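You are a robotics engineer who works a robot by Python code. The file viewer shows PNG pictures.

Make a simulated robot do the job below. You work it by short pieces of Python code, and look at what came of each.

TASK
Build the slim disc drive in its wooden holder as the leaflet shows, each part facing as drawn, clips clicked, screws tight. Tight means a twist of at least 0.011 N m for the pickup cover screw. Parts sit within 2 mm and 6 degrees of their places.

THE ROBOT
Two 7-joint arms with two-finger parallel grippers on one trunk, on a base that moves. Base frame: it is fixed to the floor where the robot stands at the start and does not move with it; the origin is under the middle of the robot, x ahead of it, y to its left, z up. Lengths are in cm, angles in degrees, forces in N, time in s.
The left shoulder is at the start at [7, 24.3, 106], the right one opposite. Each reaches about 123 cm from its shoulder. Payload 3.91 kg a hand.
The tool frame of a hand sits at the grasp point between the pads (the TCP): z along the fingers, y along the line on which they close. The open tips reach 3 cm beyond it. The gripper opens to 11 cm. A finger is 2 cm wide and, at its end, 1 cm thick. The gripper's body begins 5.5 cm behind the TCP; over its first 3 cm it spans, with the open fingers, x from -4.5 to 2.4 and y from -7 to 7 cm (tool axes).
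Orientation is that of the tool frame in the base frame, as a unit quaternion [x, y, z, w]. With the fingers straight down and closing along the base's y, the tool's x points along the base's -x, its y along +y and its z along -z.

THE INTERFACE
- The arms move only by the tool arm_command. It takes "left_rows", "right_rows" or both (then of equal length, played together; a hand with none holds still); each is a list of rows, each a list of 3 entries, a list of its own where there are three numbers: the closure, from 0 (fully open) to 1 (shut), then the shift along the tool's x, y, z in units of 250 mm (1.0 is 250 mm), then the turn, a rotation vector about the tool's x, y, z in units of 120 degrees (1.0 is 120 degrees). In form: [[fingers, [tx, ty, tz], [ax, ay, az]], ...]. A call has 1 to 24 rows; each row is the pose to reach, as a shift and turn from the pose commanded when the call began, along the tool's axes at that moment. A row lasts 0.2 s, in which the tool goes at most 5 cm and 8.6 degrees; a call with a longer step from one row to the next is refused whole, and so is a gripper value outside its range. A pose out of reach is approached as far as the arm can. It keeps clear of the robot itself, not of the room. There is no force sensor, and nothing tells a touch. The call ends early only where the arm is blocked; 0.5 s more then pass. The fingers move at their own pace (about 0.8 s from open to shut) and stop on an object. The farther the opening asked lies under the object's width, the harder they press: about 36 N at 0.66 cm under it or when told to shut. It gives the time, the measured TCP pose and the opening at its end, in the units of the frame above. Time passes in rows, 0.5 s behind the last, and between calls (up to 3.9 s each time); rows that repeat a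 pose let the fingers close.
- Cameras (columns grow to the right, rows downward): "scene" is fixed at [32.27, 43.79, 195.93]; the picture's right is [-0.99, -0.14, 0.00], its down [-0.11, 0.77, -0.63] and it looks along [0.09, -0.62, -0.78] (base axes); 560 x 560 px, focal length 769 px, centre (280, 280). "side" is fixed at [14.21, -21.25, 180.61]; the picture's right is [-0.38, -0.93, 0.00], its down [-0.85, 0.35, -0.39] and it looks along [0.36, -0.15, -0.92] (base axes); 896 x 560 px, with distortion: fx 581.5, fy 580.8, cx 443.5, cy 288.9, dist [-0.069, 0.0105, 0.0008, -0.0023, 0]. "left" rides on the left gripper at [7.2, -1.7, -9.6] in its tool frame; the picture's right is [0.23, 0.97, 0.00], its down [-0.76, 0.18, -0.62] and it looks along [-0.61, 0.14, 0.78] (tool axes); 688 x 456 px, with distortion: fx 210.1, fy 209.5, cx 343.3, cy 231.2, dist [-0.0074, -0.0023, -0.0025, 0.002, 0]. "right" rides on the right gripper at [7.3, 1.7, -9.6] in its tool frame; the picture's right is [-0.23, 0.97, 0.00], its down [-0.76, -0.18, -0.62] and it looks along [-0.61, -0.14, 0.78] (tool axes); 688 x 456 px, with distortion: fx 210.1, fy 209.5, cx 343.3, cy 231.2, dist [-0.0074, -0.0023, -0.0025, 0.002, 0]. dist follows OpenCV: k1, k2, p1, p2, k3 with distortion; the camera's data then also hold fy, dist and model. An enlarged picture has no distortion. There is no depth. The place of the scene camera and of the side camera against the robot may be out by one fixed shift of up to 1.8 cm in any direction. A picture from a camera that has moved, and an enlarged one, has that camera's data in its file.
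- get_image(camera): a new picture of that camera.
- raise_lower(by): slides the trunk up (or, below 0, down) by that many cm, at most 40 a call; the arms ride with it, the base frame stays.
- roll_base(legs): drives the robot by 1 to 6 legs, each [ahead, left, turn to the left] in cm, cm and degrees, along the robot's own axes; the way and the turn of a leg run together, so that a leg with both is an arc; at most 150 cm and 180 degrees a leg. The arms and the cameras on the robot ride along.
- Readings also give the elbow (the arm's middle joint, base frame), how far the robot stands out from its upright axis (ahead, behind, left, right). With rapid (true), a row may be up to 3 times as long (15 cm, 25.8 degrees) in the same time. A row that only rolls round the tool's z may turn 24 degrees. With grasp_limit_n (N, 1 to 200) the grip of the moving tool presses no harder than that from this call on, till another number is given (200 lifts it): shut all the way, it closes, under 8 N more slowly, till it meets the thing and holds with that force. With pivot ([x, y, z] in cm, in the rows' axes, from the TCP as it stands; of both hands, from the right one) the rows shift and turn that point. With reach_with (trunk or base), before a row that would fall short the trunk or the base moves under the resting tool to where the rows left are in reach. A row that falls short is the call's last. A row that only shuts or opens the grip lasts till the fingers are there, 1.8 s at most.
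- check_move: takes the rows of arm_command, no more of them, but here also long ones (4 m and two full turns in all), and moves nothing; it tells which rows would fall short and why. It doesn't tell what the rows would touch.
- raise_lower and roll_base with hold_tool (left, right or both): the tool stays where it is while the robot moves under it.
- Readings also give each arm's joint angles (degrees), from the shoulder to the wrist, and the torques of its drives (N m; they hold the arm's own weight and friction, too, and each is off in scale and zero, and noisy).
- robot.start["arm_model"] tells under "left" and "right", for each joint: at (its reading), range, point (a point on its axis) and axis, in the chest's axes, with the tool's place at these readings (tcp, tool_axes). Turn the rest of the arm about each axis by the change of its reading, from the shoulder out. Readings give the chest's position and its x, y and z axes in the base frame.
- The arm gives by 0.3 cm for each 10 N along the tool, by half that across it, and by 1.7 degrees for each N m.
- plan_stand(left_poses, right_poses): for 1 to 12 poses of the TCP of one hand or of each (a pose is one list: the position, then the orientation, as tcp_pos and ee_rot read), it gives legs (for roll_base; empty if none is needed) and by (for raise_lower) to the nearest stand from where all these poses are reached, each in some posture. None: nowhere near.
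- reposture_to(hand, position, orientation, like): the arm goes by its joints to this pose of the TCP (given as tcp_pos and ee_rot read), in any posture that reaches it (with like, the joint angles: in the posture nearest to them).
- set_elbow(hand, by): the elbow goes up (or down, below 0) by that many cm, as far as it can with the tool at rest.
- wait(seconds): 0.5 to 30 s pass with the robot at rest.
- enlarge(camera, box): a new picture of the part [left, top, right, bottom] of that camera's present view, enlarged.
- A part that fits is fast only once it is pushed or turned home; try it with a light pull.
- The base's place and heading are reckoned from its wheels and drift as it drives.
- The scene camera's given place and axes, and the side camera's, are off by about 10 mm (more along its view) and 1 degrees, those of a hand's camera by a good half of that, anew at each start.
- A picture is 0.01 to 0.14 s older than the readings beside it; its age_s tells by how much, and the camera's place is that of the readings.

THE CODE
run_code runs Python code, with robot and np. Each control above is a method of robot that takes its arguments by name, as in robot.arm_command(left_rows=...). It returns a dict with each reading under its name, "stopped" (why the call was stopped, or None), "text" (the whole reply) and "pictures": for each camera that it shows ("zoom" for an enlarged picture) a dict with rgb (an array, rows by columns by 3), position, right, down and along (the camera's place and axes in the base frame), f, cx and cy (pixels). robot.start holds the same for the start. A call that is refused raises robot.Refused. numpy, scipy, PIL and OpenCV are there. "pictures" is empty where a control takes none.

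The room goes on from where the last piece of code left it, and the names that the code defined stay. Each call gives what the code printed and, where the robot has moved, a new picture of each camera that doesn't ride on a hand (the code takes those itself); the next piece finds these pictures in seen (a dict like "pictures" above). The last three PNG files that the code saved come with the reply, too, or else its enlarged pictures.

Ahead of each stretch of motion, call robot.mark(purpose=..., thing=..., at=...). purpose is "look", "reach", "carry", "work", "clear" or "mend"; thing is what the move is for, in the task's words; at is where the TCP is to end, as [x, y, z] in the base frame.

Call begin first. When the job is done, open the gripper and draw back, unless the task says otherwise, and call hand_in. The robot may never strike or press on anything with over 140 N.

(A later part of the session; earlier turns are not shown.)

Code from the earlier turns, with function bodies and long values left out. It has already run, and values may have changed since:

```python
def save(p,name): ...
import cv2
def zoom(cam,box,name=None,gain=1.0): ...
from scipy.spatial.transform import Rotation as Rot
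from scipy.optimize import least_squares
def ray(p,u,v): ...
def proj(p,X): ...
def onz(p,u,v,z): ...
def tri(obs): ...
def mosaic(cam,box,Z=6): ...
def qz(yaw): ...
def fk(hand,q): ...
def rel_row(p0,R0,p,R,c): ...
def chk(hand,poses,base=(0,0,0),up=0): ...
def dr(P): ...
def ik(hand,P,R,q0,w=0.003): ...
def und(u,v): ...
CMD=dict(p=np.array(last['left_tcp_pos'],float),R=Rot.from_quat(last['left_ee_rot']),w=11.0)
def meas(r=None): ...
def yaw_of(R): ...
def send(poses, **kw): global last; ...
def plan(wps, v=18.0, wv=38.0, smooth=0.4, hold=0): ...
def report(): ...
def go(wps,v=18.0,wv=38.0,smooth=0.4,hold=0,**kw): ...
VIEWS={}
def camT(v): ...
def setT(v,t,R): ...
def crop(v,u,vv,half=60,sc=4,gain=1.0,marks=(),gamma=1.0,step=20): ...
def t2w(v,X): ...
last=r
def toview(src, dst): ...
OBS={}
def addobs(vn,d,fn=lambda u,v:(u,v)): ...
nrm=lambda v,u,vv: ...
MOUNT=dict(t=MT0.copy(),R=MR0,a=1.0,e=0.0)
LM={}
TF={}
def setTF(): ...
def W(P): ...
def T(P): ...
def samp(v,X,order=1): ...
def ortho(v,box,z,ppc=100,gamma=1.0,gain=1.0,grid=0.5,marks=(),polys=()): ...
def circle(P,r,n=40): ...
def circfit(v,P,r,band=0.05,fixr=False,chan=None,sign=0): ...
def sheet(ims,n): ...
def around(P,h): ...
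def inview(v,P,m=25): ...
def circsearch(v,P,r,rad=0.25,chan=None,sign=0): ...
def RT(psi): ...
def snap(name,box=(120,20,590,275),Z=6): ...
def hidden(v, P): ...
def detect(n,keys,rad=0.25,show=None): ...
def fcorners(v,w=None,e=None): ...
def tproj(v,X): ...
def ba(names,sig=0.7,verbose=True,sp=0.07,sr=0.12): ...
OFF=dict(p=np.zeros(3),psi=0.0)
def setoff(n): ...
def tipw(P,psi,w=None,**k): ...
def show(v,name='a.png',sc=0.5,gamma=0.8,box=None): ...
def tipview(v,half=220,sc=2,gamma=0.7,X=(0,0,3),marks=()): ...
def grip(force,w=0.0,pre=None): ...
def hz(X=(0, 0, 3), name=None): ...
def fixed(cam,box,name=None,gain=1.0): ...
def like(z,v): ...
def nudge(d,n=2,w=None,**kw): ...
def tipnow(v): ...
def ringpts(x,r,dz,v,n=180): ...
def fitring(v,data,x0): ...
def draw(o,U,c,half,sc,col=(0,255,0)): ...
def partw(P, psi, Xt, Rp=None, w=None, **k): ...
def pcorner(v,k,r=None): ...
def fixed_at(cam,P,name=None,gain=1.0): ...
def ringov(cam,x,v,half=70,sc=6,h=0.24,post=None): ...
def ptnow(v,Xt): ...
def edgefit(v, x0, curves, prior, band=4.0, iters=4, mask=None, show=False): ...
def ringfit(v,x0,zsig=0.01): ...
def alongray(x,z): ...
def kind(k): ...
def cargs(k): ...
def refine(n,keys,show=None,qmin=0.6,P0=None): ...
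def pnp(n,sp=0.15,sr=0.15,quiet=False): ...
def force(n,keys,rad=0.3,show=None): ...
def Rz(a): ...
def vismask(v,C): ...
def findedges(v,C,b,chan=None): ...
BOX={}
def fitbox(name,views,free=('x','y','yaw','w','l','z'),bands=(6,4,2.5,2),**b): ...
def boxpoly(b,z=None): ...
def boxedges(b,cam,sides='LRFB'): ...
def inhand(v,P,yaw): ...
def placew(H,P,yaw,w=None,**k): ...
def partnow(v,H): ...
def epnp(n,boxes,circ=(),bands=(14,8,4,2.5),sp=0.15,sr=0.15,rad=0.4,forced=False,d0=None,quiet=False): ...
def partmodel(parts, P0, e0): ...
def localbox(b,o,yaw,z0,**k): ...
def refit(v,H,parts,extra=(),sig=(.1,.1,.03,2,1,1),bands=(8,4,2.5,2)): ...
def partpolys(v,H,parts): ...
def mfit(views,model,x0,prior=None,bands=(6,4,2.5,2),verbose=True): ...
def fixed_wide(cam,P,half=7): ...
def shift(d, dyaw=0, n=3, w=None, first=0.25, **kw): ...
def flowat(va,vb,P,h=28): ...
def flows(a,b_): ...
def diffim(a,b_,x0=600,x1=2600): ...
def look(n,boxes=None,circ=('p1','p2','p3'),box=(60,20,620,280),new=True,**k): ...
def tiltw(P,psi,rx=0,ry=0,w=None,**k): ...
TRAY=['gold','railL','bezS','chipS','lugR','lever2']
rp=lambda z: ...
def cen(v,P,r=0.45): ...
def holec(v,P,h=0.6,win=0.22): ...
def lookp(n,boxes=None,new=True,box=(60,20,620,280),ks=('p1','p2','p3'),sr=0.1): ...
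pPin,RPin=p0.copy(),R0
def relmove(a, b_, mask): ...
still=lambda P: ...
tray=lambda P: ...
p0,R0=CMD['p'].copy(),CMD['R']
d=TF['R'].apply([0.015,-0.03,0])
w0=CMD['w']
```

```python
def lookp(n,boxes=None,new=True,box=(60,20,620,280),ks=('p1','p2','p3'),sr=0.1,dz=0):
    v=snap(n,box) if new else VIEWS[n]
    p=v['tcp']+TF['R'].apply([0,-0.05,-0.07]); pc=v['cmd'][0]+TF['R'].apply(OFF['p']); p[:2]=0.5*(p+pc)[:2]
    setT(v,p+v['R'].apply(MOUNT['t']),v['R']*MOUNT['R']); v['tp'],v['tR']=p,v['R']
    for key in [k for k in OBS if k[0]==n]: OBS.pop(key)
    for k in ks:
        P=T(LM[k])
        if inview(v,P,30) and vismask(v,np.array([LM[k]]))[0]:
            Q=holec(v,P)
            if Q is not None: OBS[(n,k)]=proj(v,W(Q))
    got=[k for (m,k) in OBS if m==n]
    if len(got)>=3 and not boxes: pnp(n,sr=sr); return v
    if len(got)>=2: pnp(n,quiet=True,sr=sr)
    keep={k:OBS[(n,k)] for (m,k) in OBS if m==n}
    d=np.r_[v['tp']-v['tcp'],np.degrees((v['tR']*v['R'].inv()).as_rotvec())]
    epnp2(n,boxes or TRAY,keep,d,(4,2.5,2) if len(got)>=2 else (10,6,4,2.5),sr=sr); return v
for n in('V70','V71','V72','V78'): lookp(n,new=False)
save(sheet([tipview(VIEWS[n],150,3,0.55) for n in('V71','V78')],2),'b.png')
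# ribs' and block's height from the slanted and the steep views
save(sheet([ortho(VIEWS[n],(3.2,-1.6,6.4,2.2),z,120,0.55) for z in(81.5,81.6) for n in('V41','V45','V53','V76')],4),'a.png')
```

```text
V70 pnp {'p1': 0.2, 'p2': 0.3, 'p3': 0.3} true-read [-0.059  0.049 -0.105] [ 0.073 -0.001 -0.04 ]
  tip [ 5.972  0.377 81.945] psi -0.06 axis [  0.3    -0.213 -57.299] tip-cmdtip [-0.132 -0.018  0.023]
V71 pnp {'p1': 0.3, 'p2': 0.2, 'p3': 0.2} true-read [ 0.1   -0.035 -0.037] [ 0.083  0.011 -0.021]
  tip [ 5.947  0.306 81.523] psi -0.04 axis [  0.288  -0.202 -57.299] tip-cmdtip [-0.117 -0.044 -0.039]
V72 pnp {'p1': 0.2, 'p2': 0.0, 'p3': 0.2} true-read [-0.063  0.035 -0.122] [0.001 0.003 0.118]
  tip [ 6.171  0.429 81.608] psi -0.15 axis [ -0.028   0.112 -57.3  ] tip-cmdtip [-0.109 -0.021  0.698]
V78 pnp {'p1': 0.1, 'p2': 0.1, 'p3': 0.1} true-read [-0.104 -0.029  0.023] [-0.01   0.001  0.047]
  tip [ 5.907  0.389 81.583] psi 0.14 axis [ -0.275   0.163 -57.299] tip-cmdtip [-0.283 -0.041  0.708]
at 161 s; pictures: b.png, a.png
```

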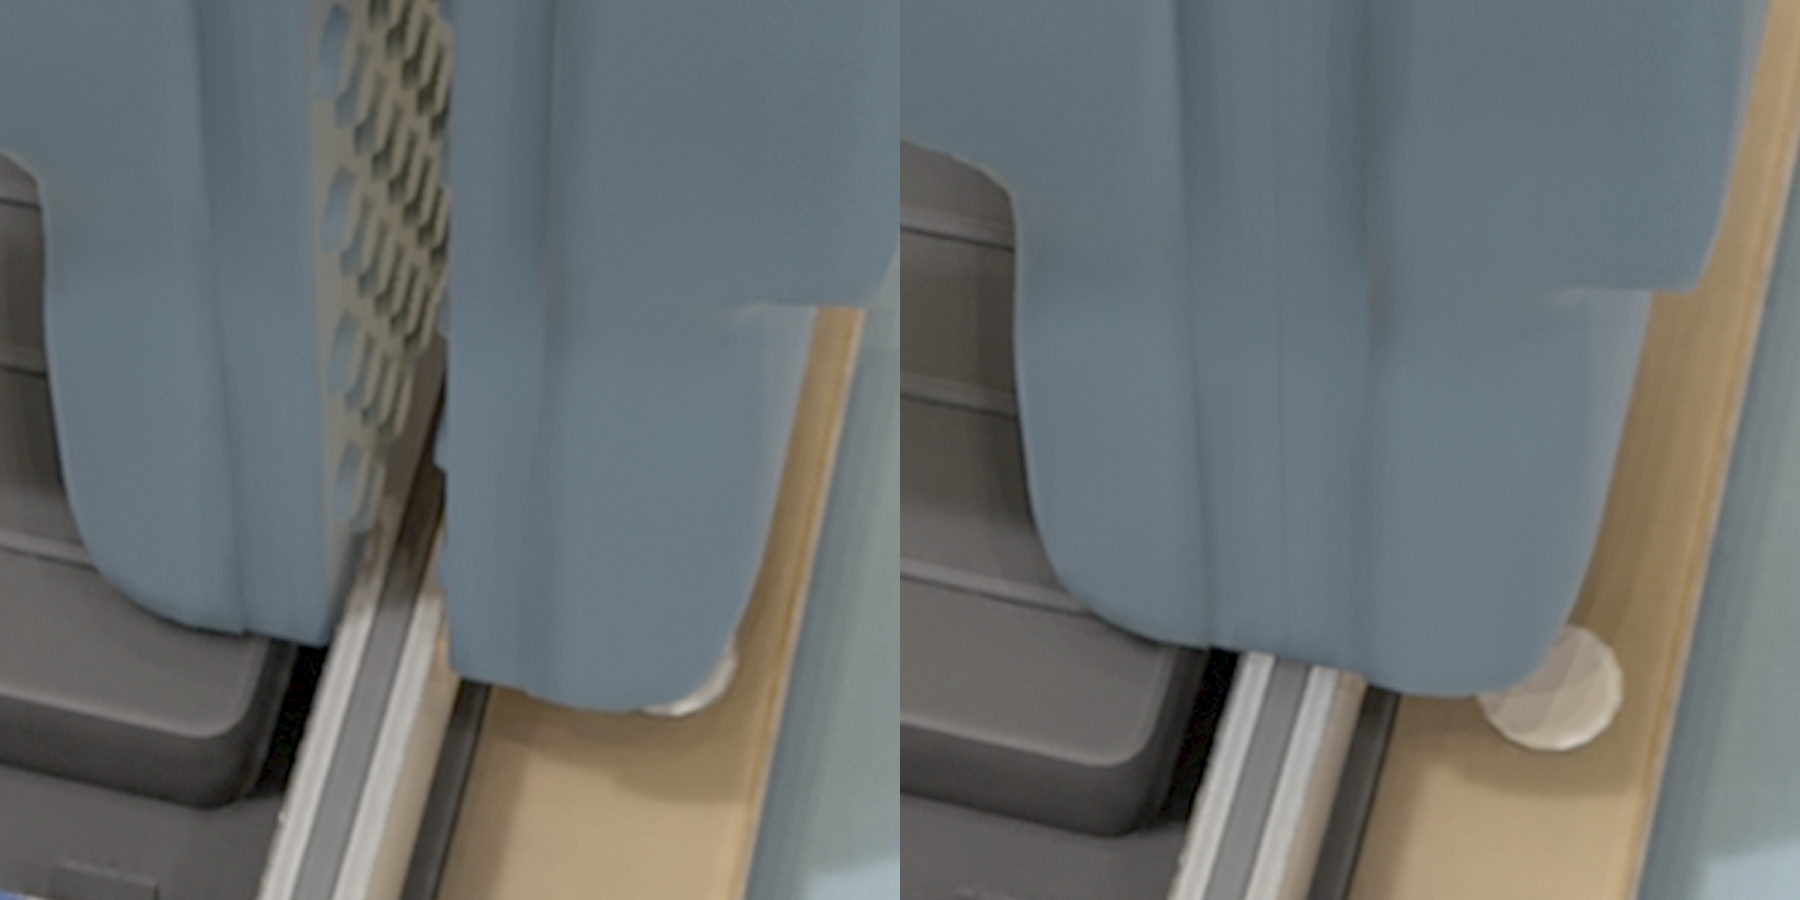

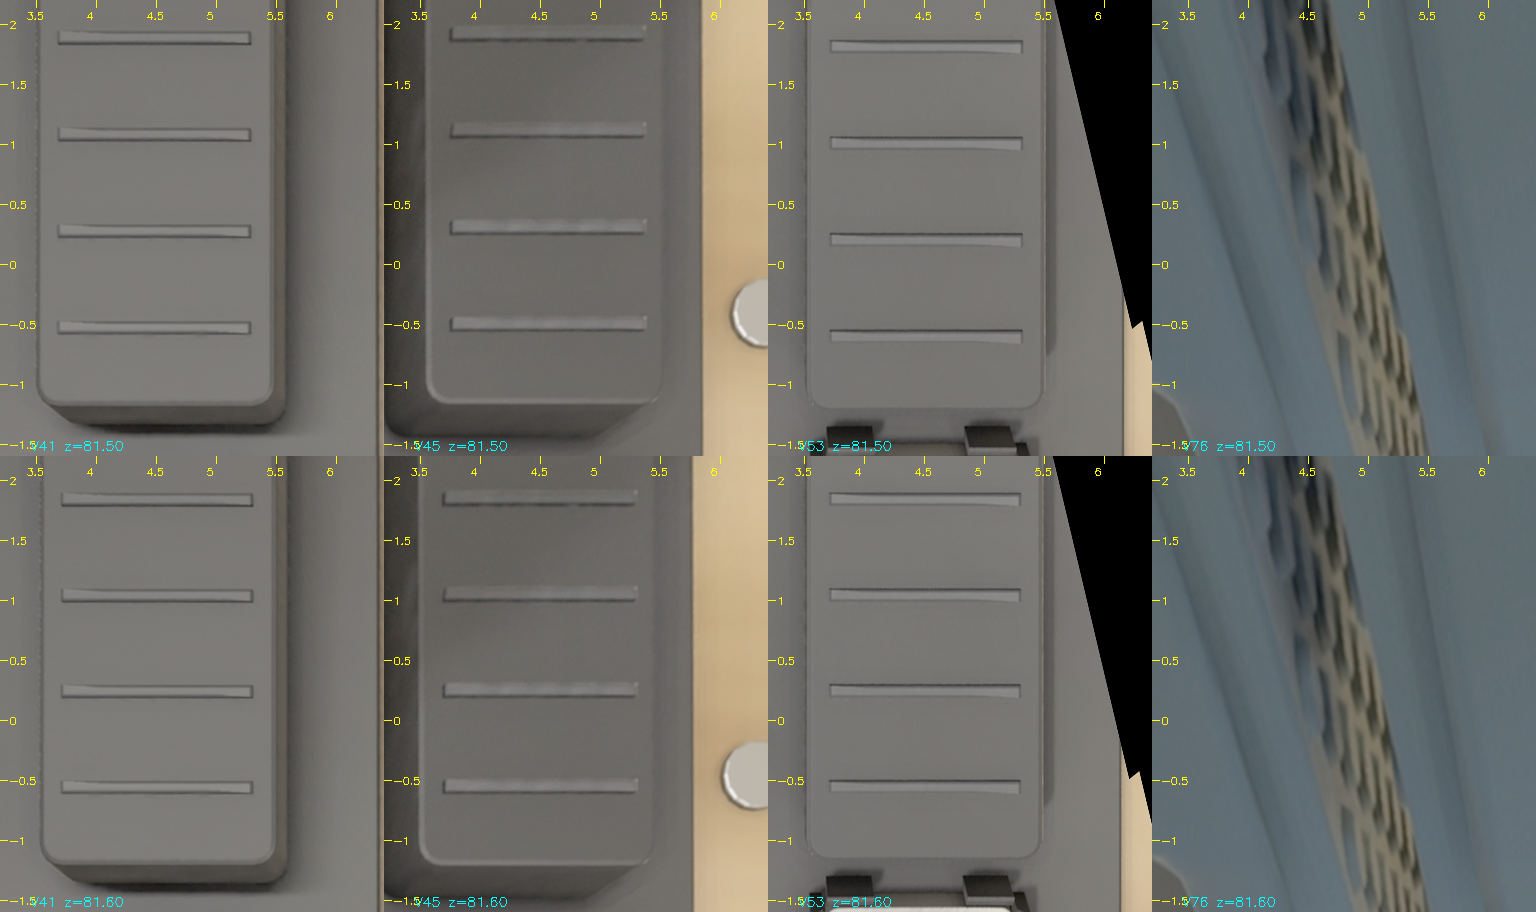

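```python
p0,R0=CMD['p'].copy(),CMD['R']
robot.mark(purpose='work',thing='press the right side rail home',at=list(map(float,tipw([6.1,0.4,81.675],0)['p'])))
send([(p0+TF['R'].apply([0.02,0,0]),R0,0.8),(p0+TF['R'].apply([0.02,0,0.02]),R0,0.8)])
OFF['p']=np.array([-0.16,-0.04,0.02]); OFF['psi']=0.0
go([dict(p=p0+[0,0,0.8],v=5),tipw([6.1,0.4,82.3],0,0.1,v=8),tipw([6.1,0.4,81.85],0,0.1,v=3),tipw([6.1,0.4,81.62-1.08],0,0.1,v=2)],smooth=0.3,hold=1)
v=lookp('V82')
robot.mark(purpose='work',thing='light pull on the right side rail',at=list(map(float,tipw([5.94,0.4,81.5],0)['p'])))
a=tipw([6.0,0.4,81.95],0); b_=tipw([5.94,0.4,81.48],0)
send([(a['p']-[0,0,0.6],a['R'],0.1),(a['p'],a['R'],0.1),(a['p'],a['R'],0.85),(a['p']*0.7+b_['p']*0.3,a['R'],0.85),(b_['p'],a['R'],0.85)]); report()
v=lookp('V83')
fitbox('railR2',['V83'],free=('x','y','yaw'),**dict(BOX['railR'],z=81.682))
save(sheet([tipview(VIEWS[n],150,3,0.55) for n in('V82','V83')],2),'b.png')
```

```text
t 164.4 tcp [ 41.38 -37.65  84.74] yaw -25.18 w 0.03 | meas-cmd [0.013 0.145 1.22 ] rot [-0.025 -0.112  0.092] | elbow [65.27, 6.42, 110.6] q [78.3, 6.3, -99.7, 109.5, -105.2, 83.6, -81.8] tq [36.83, -3.41, 7.31, 3.9, -0.62, -1.42, -0.29]
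V82 pnp {'p1': 0.2, 'p2': 0.1, 'p3': 0.2} true-read [ 0.029 -0.023 -0.146] [-0.002 -0.014 -0.127]
  tip [ 6.152  0.373 81.594] psi -0.04 axis [ -0.011   0.11  -57.3  ] tip-cmdtip [-0.108 -0.067  1.074]
t 165.9 tcp [ 41.51 -37.43  84.54] yaw -25.29 w 0.82 | meas-cmd [0.075 0.22  0.08 ] rot [ 0.112 -0.025 -0.02 ] | elbow [65.58, 6.59, 110.78] q [78.4, 6.6, -99.7, 110.0, -105.0, 83.6, -81.6] tq [53.25, -2.92, 28.68, 8.24, -0.36, 0.28, -0.34]
V83 pnp {'p1': 0.1, 'p2': 0.1, 'p3': 0.1} true-read [ 0.07  -0.065 -0.028] [-0.018  0.001 -0.051]
  tip [ 5.933  0.346 81.512] psi -0.07 axis [ -0.113  -0.043 -57.3  ] tip-cmdtip [-0.167 -0.094  0.052]
railR2  fit [5.949 0.409 0.137] n 50 med 0.06
at 166 s; pictures: scene, side, b.png
```

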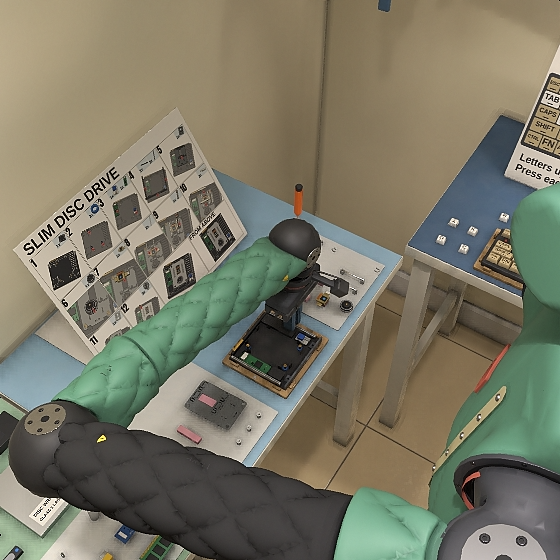

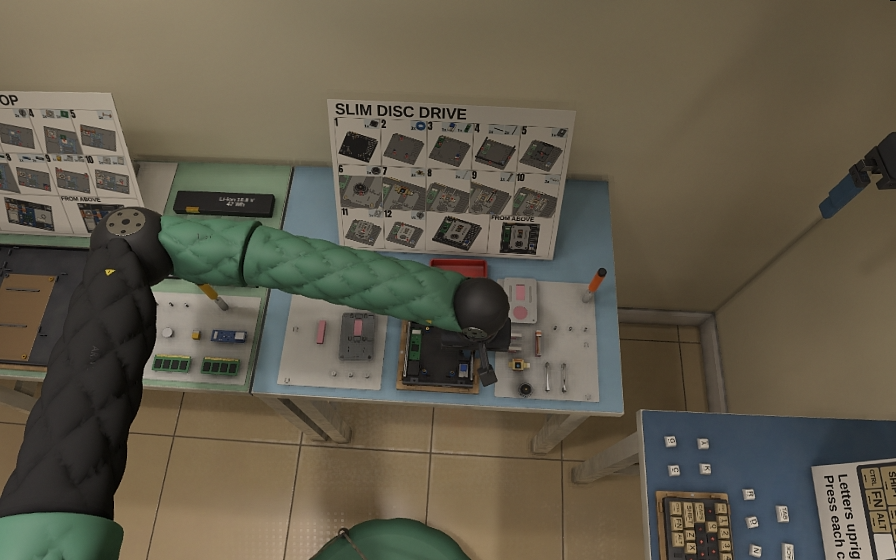

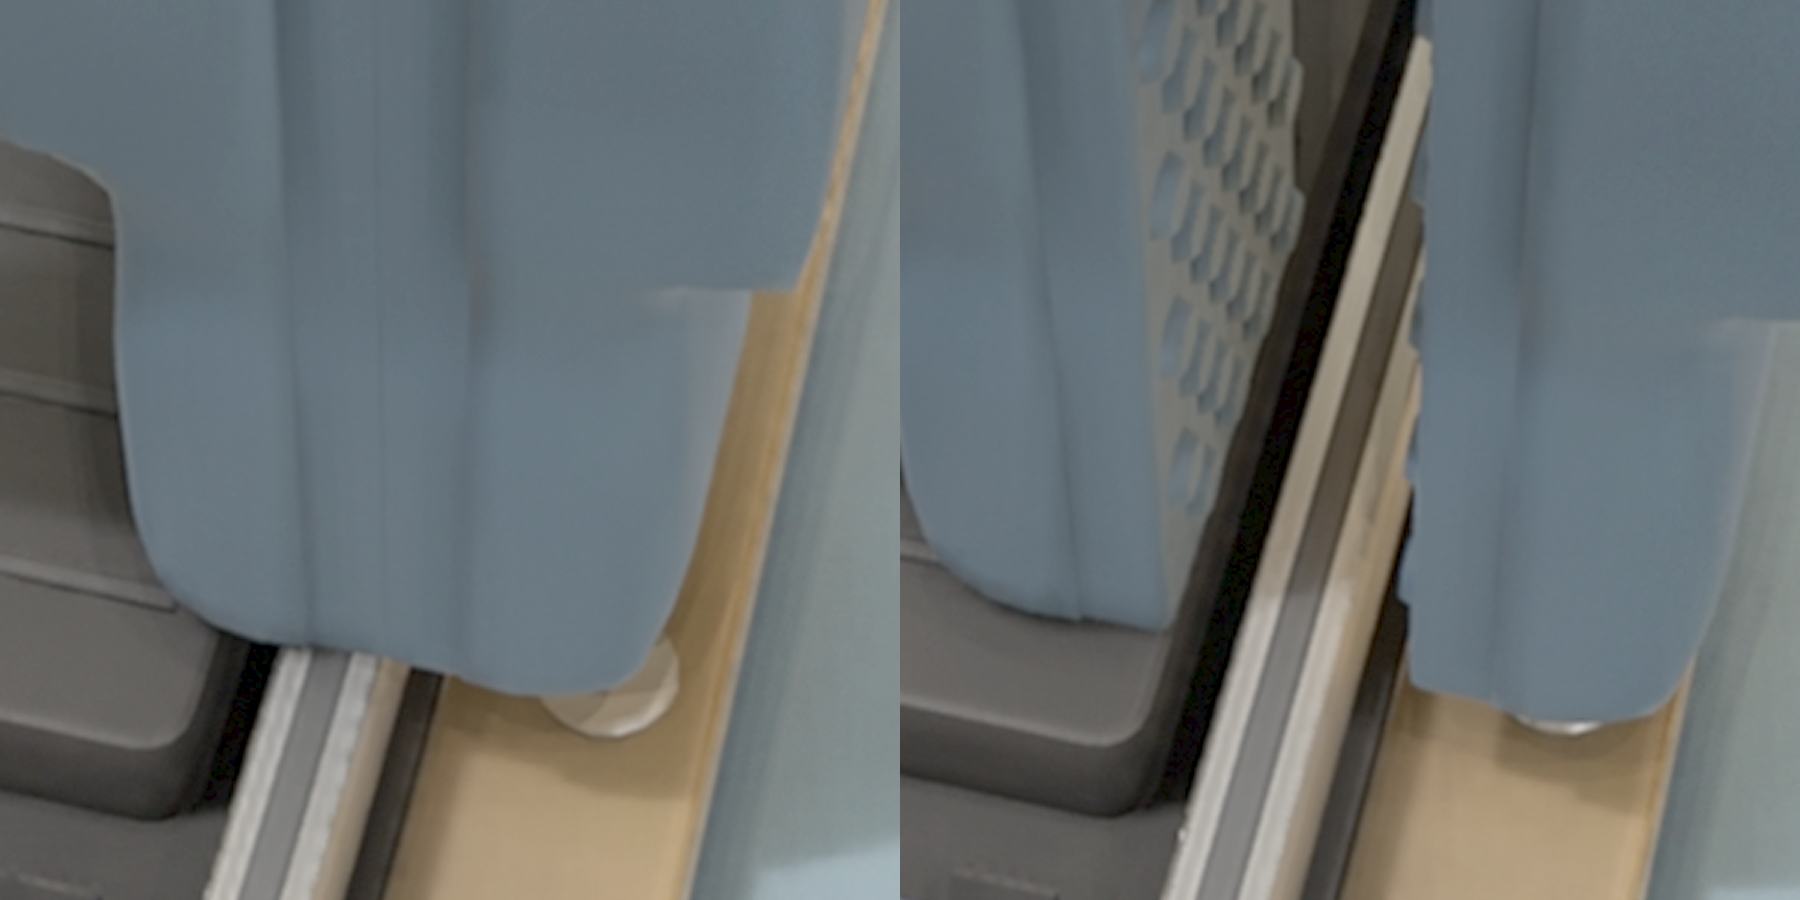

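```python
send([(CMD['p']-[0,0,0.02],CMD['R'],0.14)],grasp_limit_n=15); report()
v=lookp('V84')
if 0.2<last['left_width']<0.48:
    nudge([0,0,0.2],2)
    v=lookp('V85')
    flows('V84','V85'); save(diffim('V84','V85'),'a.png')
    print(relmove('V84','V85',still),relmove('V84','V85',tray))
    save(sheet([tipview(VIEWS[n],200,2,0.6) for n in('V84','V85')],2),'b.png')
```

```text
t 166.8 tcp [ 41.49 -37.45  84.53] yaw -25.18 w 0.25 | meas-cmd [0.055 0.2   0.09 ] rot [-0.199  0.162  0.092] | elbow [65.34, 6.45, 110.61] q [78.3, 6.7, -99.7, 110.0, -105.3, 83.4, -81.6] tq [52.91, -4.05, 28.05, 8.24, -0.44, 0.42, -0.37]
V84 pnp {'p1': 0.3, 'p2': 0.2, 'p3': 0.2} true-read [ 0.029 -0.014 -0.004] [0.093 0.023 0.037]
  tip [ 5.937  0.392 81.526] psi 0.13 axis [  0.225   0.032 -57.3  ] tip-cmdtip [-0.163 -0.048  0.086]
t 167.6 tcp [ 41.57 -37.46  84.85] yaw -25.18 w 0.33 | meas-cmd [0.135 0.19  0.21 ] rot [-0.087  0.137  0.092] | elbow [65.4, 6.73, 110.68] q [78.5, 6.7, -99.6, 110.1, -105.1, 83.5, -81.6] tq [53.88, -4.35, 28.67, 8.87, -0.24, 0.31, -0.44]
V85 pnp {'p1': 0.8, 'p2': 1.1, 'p3': 0.9} true-read [ 0.093 -0.088 -0.191] [0.06  0.103 0.052]
  tip [ 5.965  0.391 81.659] psi 0.14 axis [  0.034  -0.027 -57.3  ] tip-cmdtip [-0.135 -0.049  0.019]
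V84 V85 {'p1': [-2.1, -7.5], 'p2': [-5.9, -7.3], 'p3': [-0.8, -4.2], 'latch': [-0.2, -3.2], 'lug': [-0.8, -3.1], 'pcb': [-6.0, -9.1], 'wl': [-5.4, -12.4], 'cleatFR': [-3.7, -6.7], 'rail': [-12.0, -9.0], 'lugL': [-10.1, -7.4], 'peg': [-1.5, -10.0], 'chip': [-4.3, -9.6], 'pcbF': [-6.4, -8.6], 'guide': [-5.8, -8.0], 'lever': [-0.2, -2.9], 'plateF': [-0.4, -3.0]}
(array([-0.037,  0.017,  0.197]), array([-0.044,  0.046, -0.003]), 286, 0.2160201834565214) (array([-0.005,  0.018,  0.006]), array([-0.081,  0.866,  0.018]), 117, 0.14600510828518054)
at 168 s; pictures: scene, side, a.png, b.png
```

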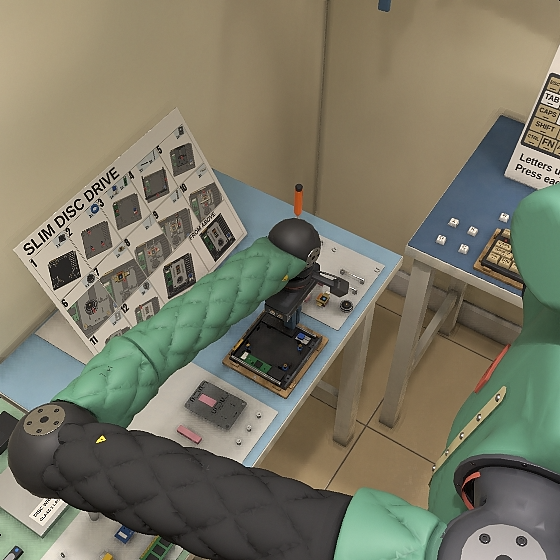

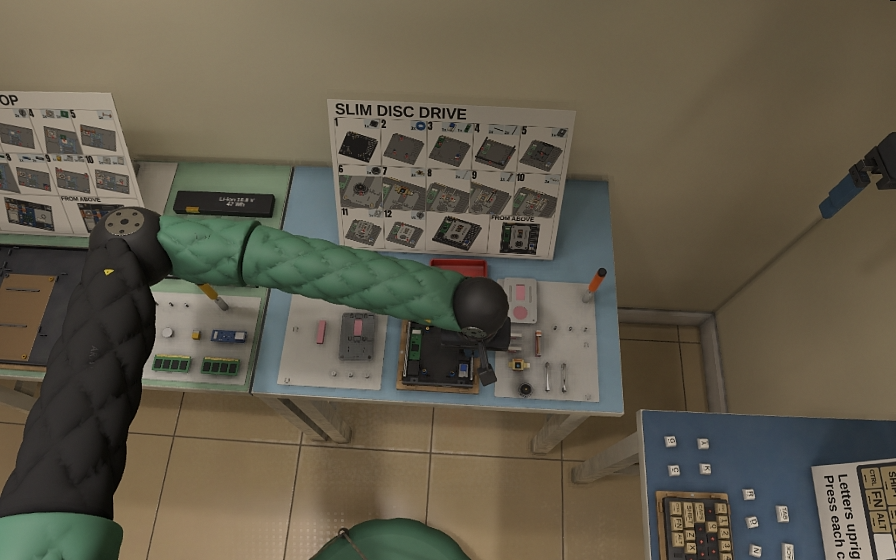

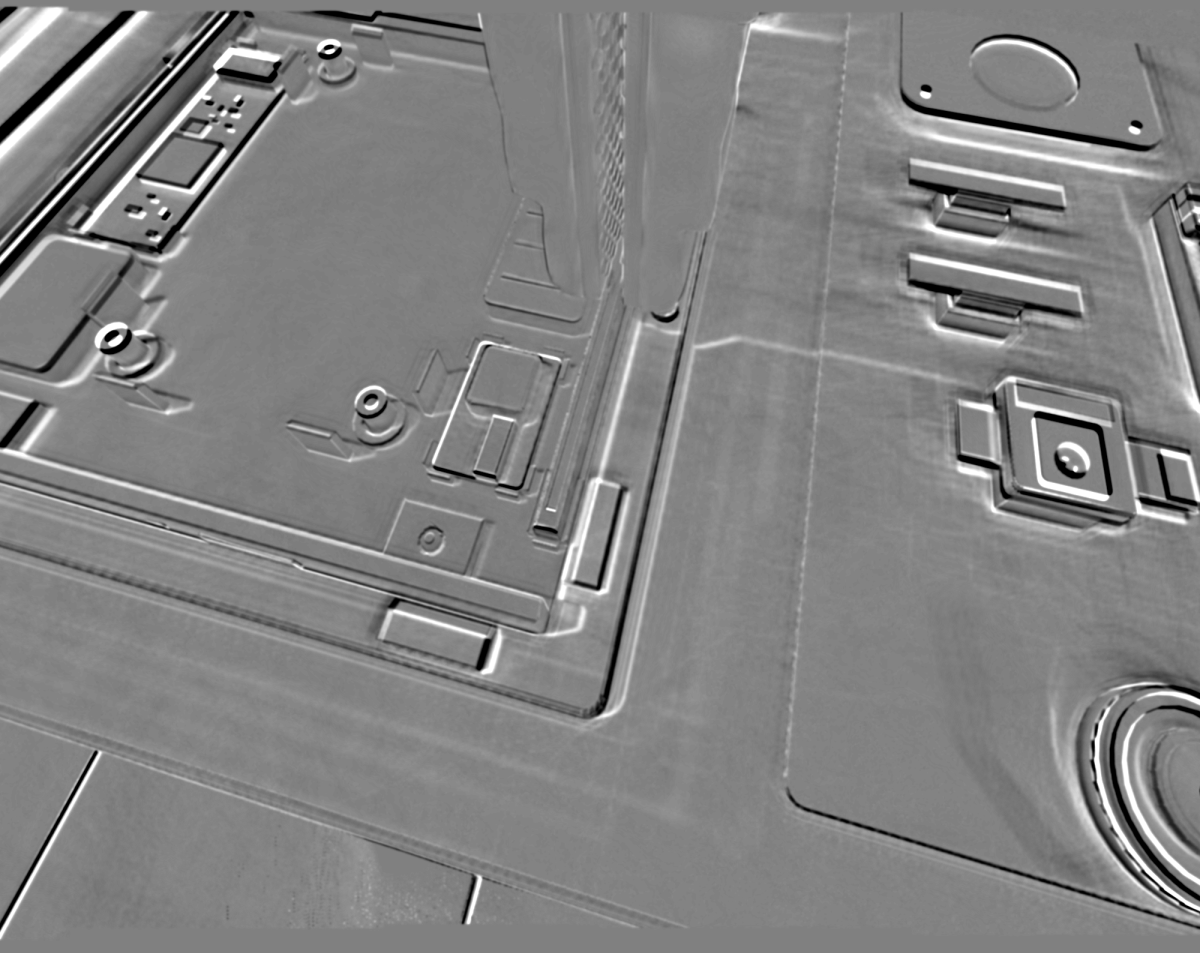

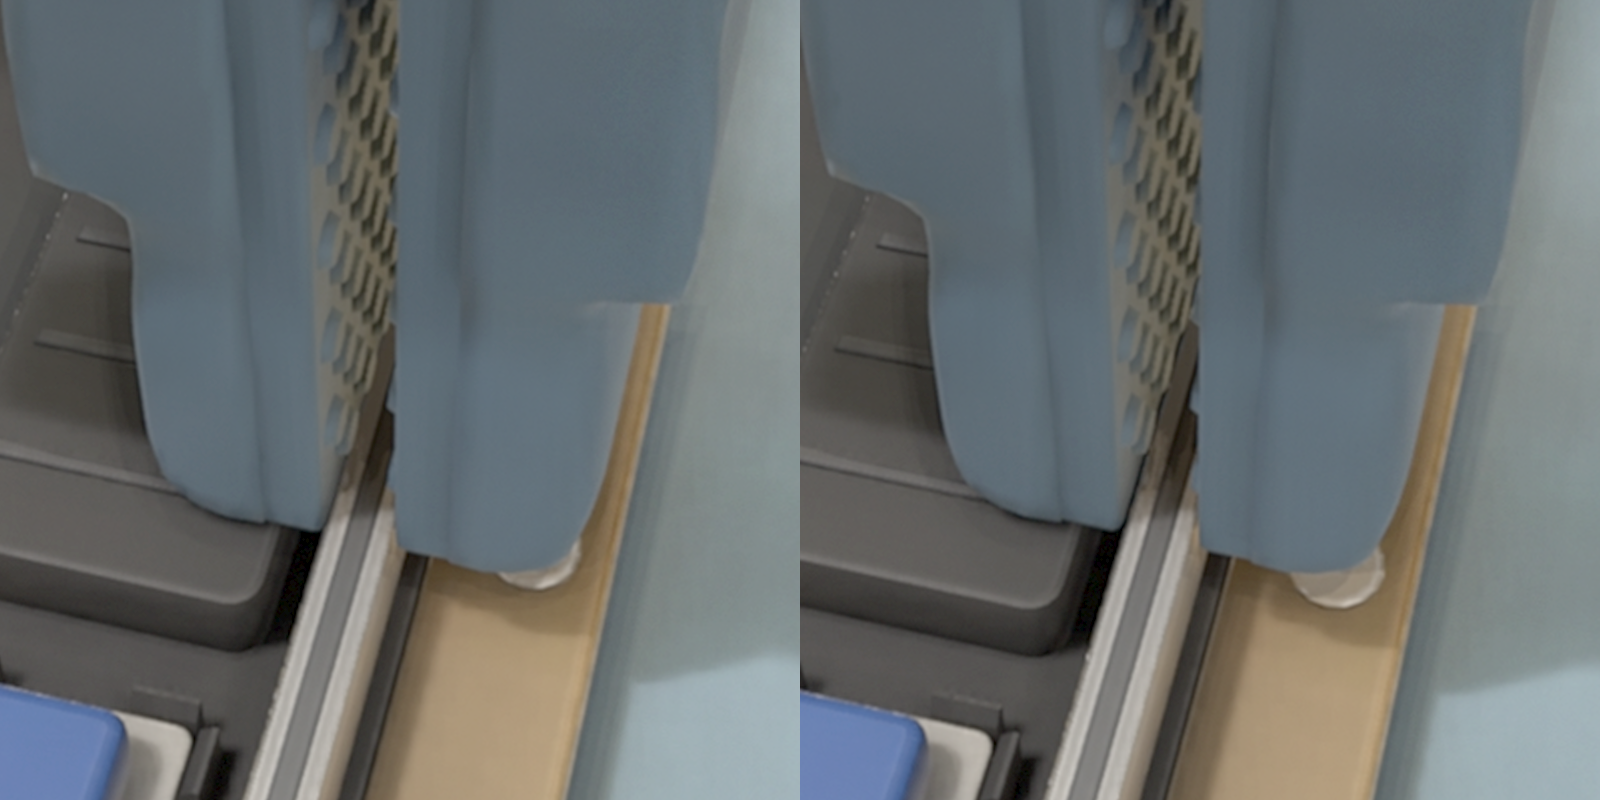

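```python
def lortho(v,o,yaw,box,z,ppc=100,gamma=0.7,grid=0.5,polys=(),marks=()):
    # ortho picture in a part's own axes (origin o, yaw); polys/marks in those axes
    keep=dict(TF); R=TF['R']*Rz(yaw); org=W([o[0],o[1],0])
    TF['R'],TF['o']=R,org
    try: return ortho(v,box,z,ppc,gamma,grid=grid,polys=polys,marks=marks)
    finally: TF.update(keep)
fh=np.array([T(LM[k]) for k in('fh1','fh2','fh3')]); print(fh)
fo=(fh[0]+fh[2])/2; fyaw=np.degrees(np.arctan2(*(fh[0]-fh[1])[[1,0]]))-90; print(fo,fyaw,np.linalg.norm(fh[0]-fh[1]),np.linalg.norm(fh[2]-fh[1]))
FS=fixed_wide('side',[-15.3,2.5,81]); FC=fixed_wide('scene',[-15.3,2.5,81])
save(sheet([lortho(v_,fo,fyaw,(-3.5,-5,3.5,5),81.15,120,0.6) for v_ in(VIEWS['V43'],VIEWS['V45'])],2),'a.png')
save(sheet([lortho(v_,fo,fyaw,(-3.5,-5,3.5,5),81.15,120,0.6) for v_ in(FS,VIEWS['V37'])],2),'b.png')
```

```text
[[-18.006   6.355  81.149]
 [-17.66   -1.653  81.15 ]
 [-12.652  -1.435  81.148]]
[-15.329   2.46   81.148] 2.470351543056495 8.015999088844296 5.013168869621358
at 168 s; pictures: a.png, b.png
```

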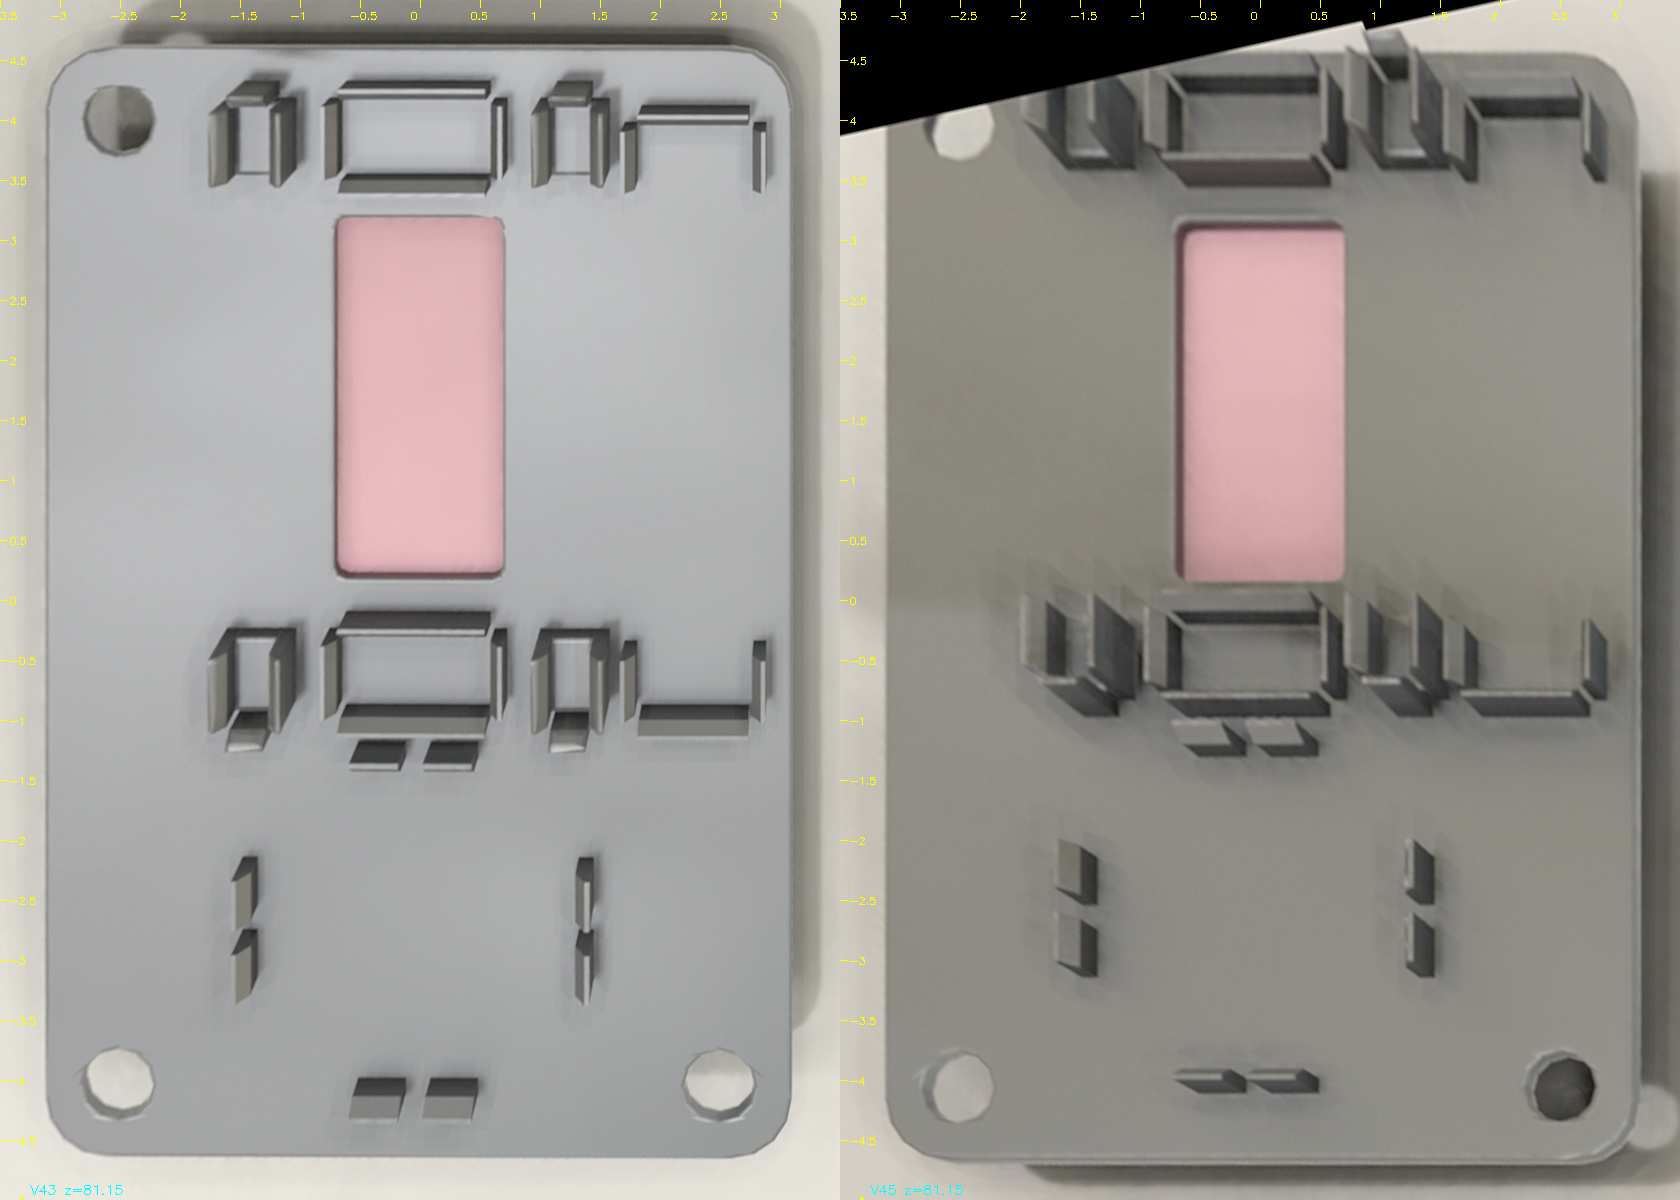

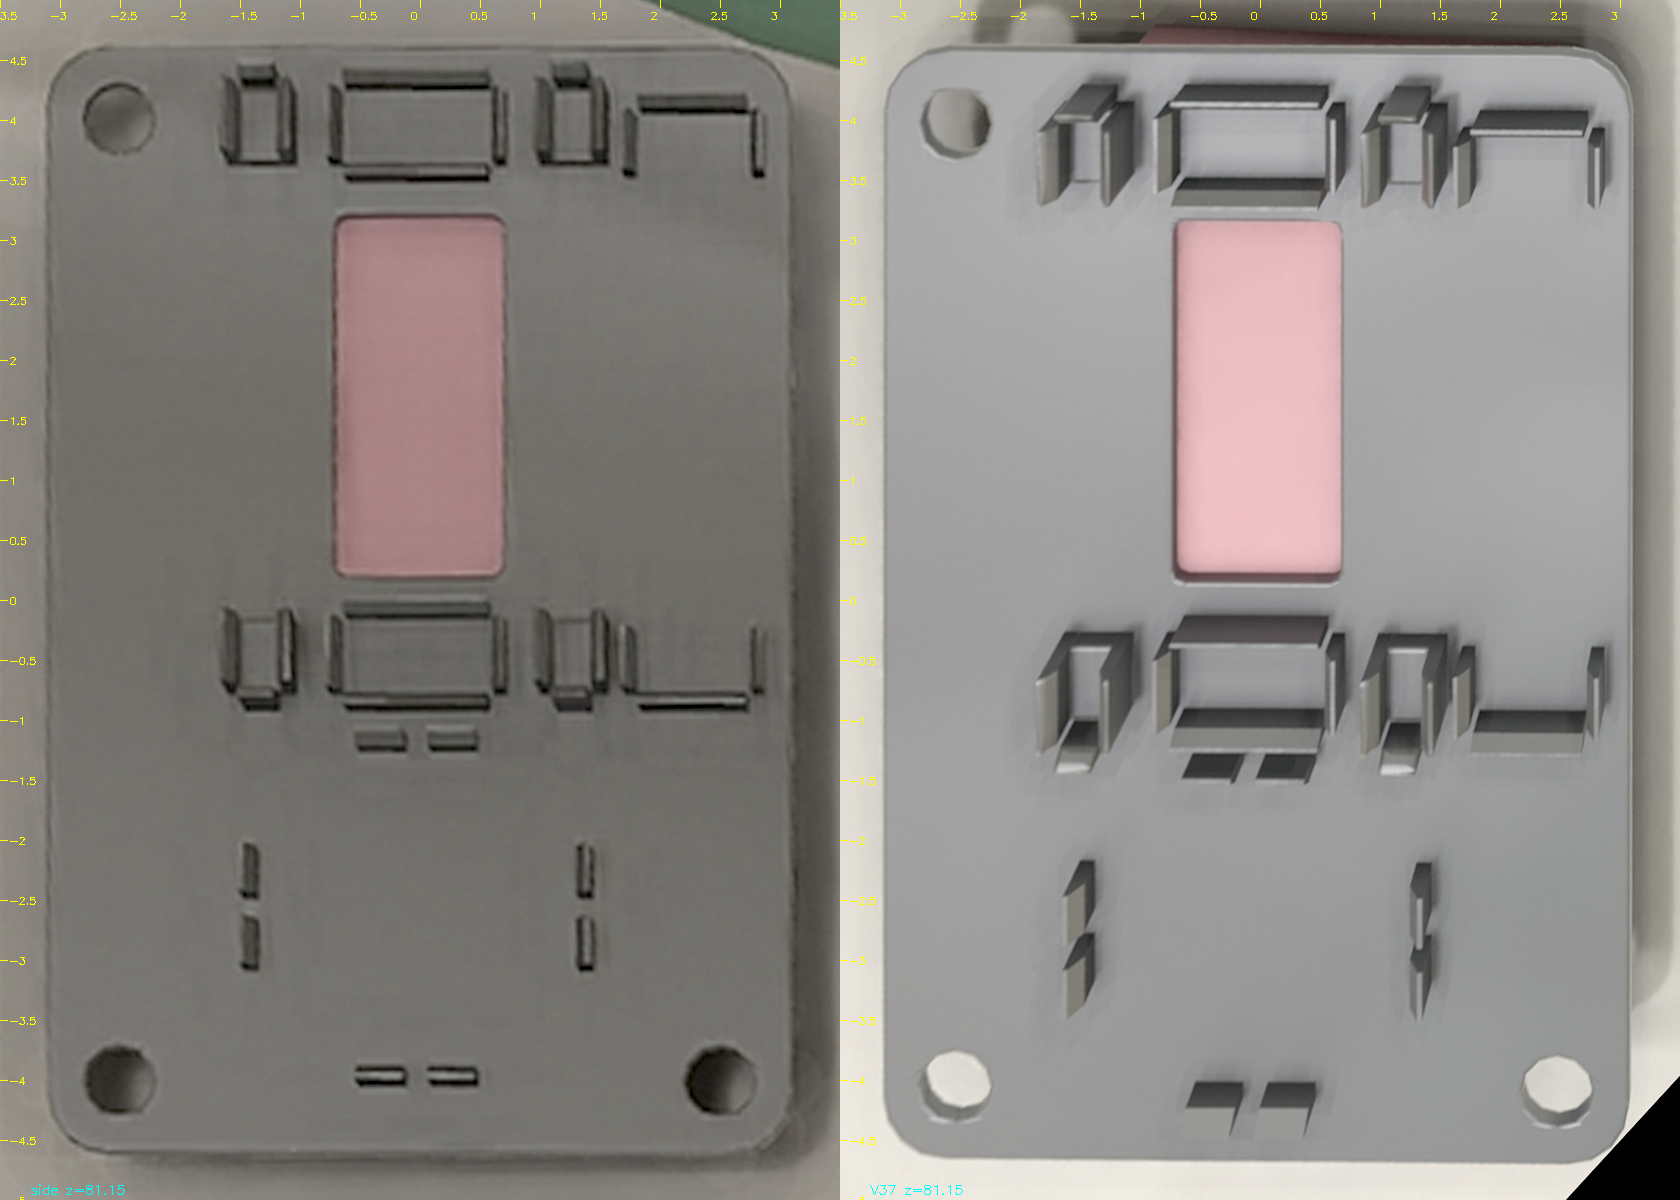

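```python
robot.mark(purpose='clear',thing='right side rail',at=list(map(float,CMD['p']+[0,0,1.5])))
p0,R0=CMD['p'].copy(),CMD['R']
send([(p0+[0,0,-0.15],R0,0.14),(p0+[0,0,-0.15],R0,0.9),(p0+[0,0,-0.1],R0,0.9)])
def FL(P,o=None,yaw=None):
    o=fo if o is None else o; yaw=fyaw if yaw is None else yaw
    return np.array([o[0],o[1],0])+Rz(yaw).apply(P)
OFF['p']=np.array([-0.22,-0.1,0.08]); OFF['psi']=0.1
tg=tipw(FL([0,-2.06,82.0]),90+fyaw,4.6)
robot.mark(purpose='reach',thing='frame',at=list(map(float,tg['p'])))
go([dict(p=p0+[0,0,1.6],v=7),tipw(FL([0.5,-2.06,83.3]),90+fyaw,4.6,wv=42),dict(tg,v=5)])
v=snap('V86',(60,20,620,280)); epnp('V86',['pink','frame','matL'],['fh1','fh2','fh3'],sr=0.08)
show(v,'a.png',0.45)
save(sheet([lortho(v,fo,fyaw,(-3.5,-5,3.5,5),z,120,0.6) for z in(81.16,81.46)],2),'b.png')
```

```text
t 172.5 tcp [ 50.65 -18.41  84.94] yaw 67.25 w 4.54 | meas-cmd [0.142 0.168 0.02 ] rot [-0.159  0.032  0.156] | elbow [65.28, 29.88, 106.08] q [71.0, 31.0, -91.9, 124.2, -110.4, 89.2, -0.8] tq [50.83, -0.36, 25.97, 11.46, -0.55, 0.44, -0.44]
V86 {'pink': [0.5, 0.9, 0.5], 'frame': [0.2, 1.3, 0.2, 0.2], 'matL': [0.1, 0.4, 0.3], 'fh1': 1.6, 'fh2': 1.6, 'fh3': 1.4} sd 0.005
  tip [-15.198   0.353  81.94 ] psi 92.54 axis [0.178 0.047] tip-cmdtip [-0.178 -0.149  0.02 ] true-read [ 0.025 -0.208  0.   ] [-0.023  0.001  0.01 ]
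at 173 s; pictures: scene, side, a.png, b.png
```

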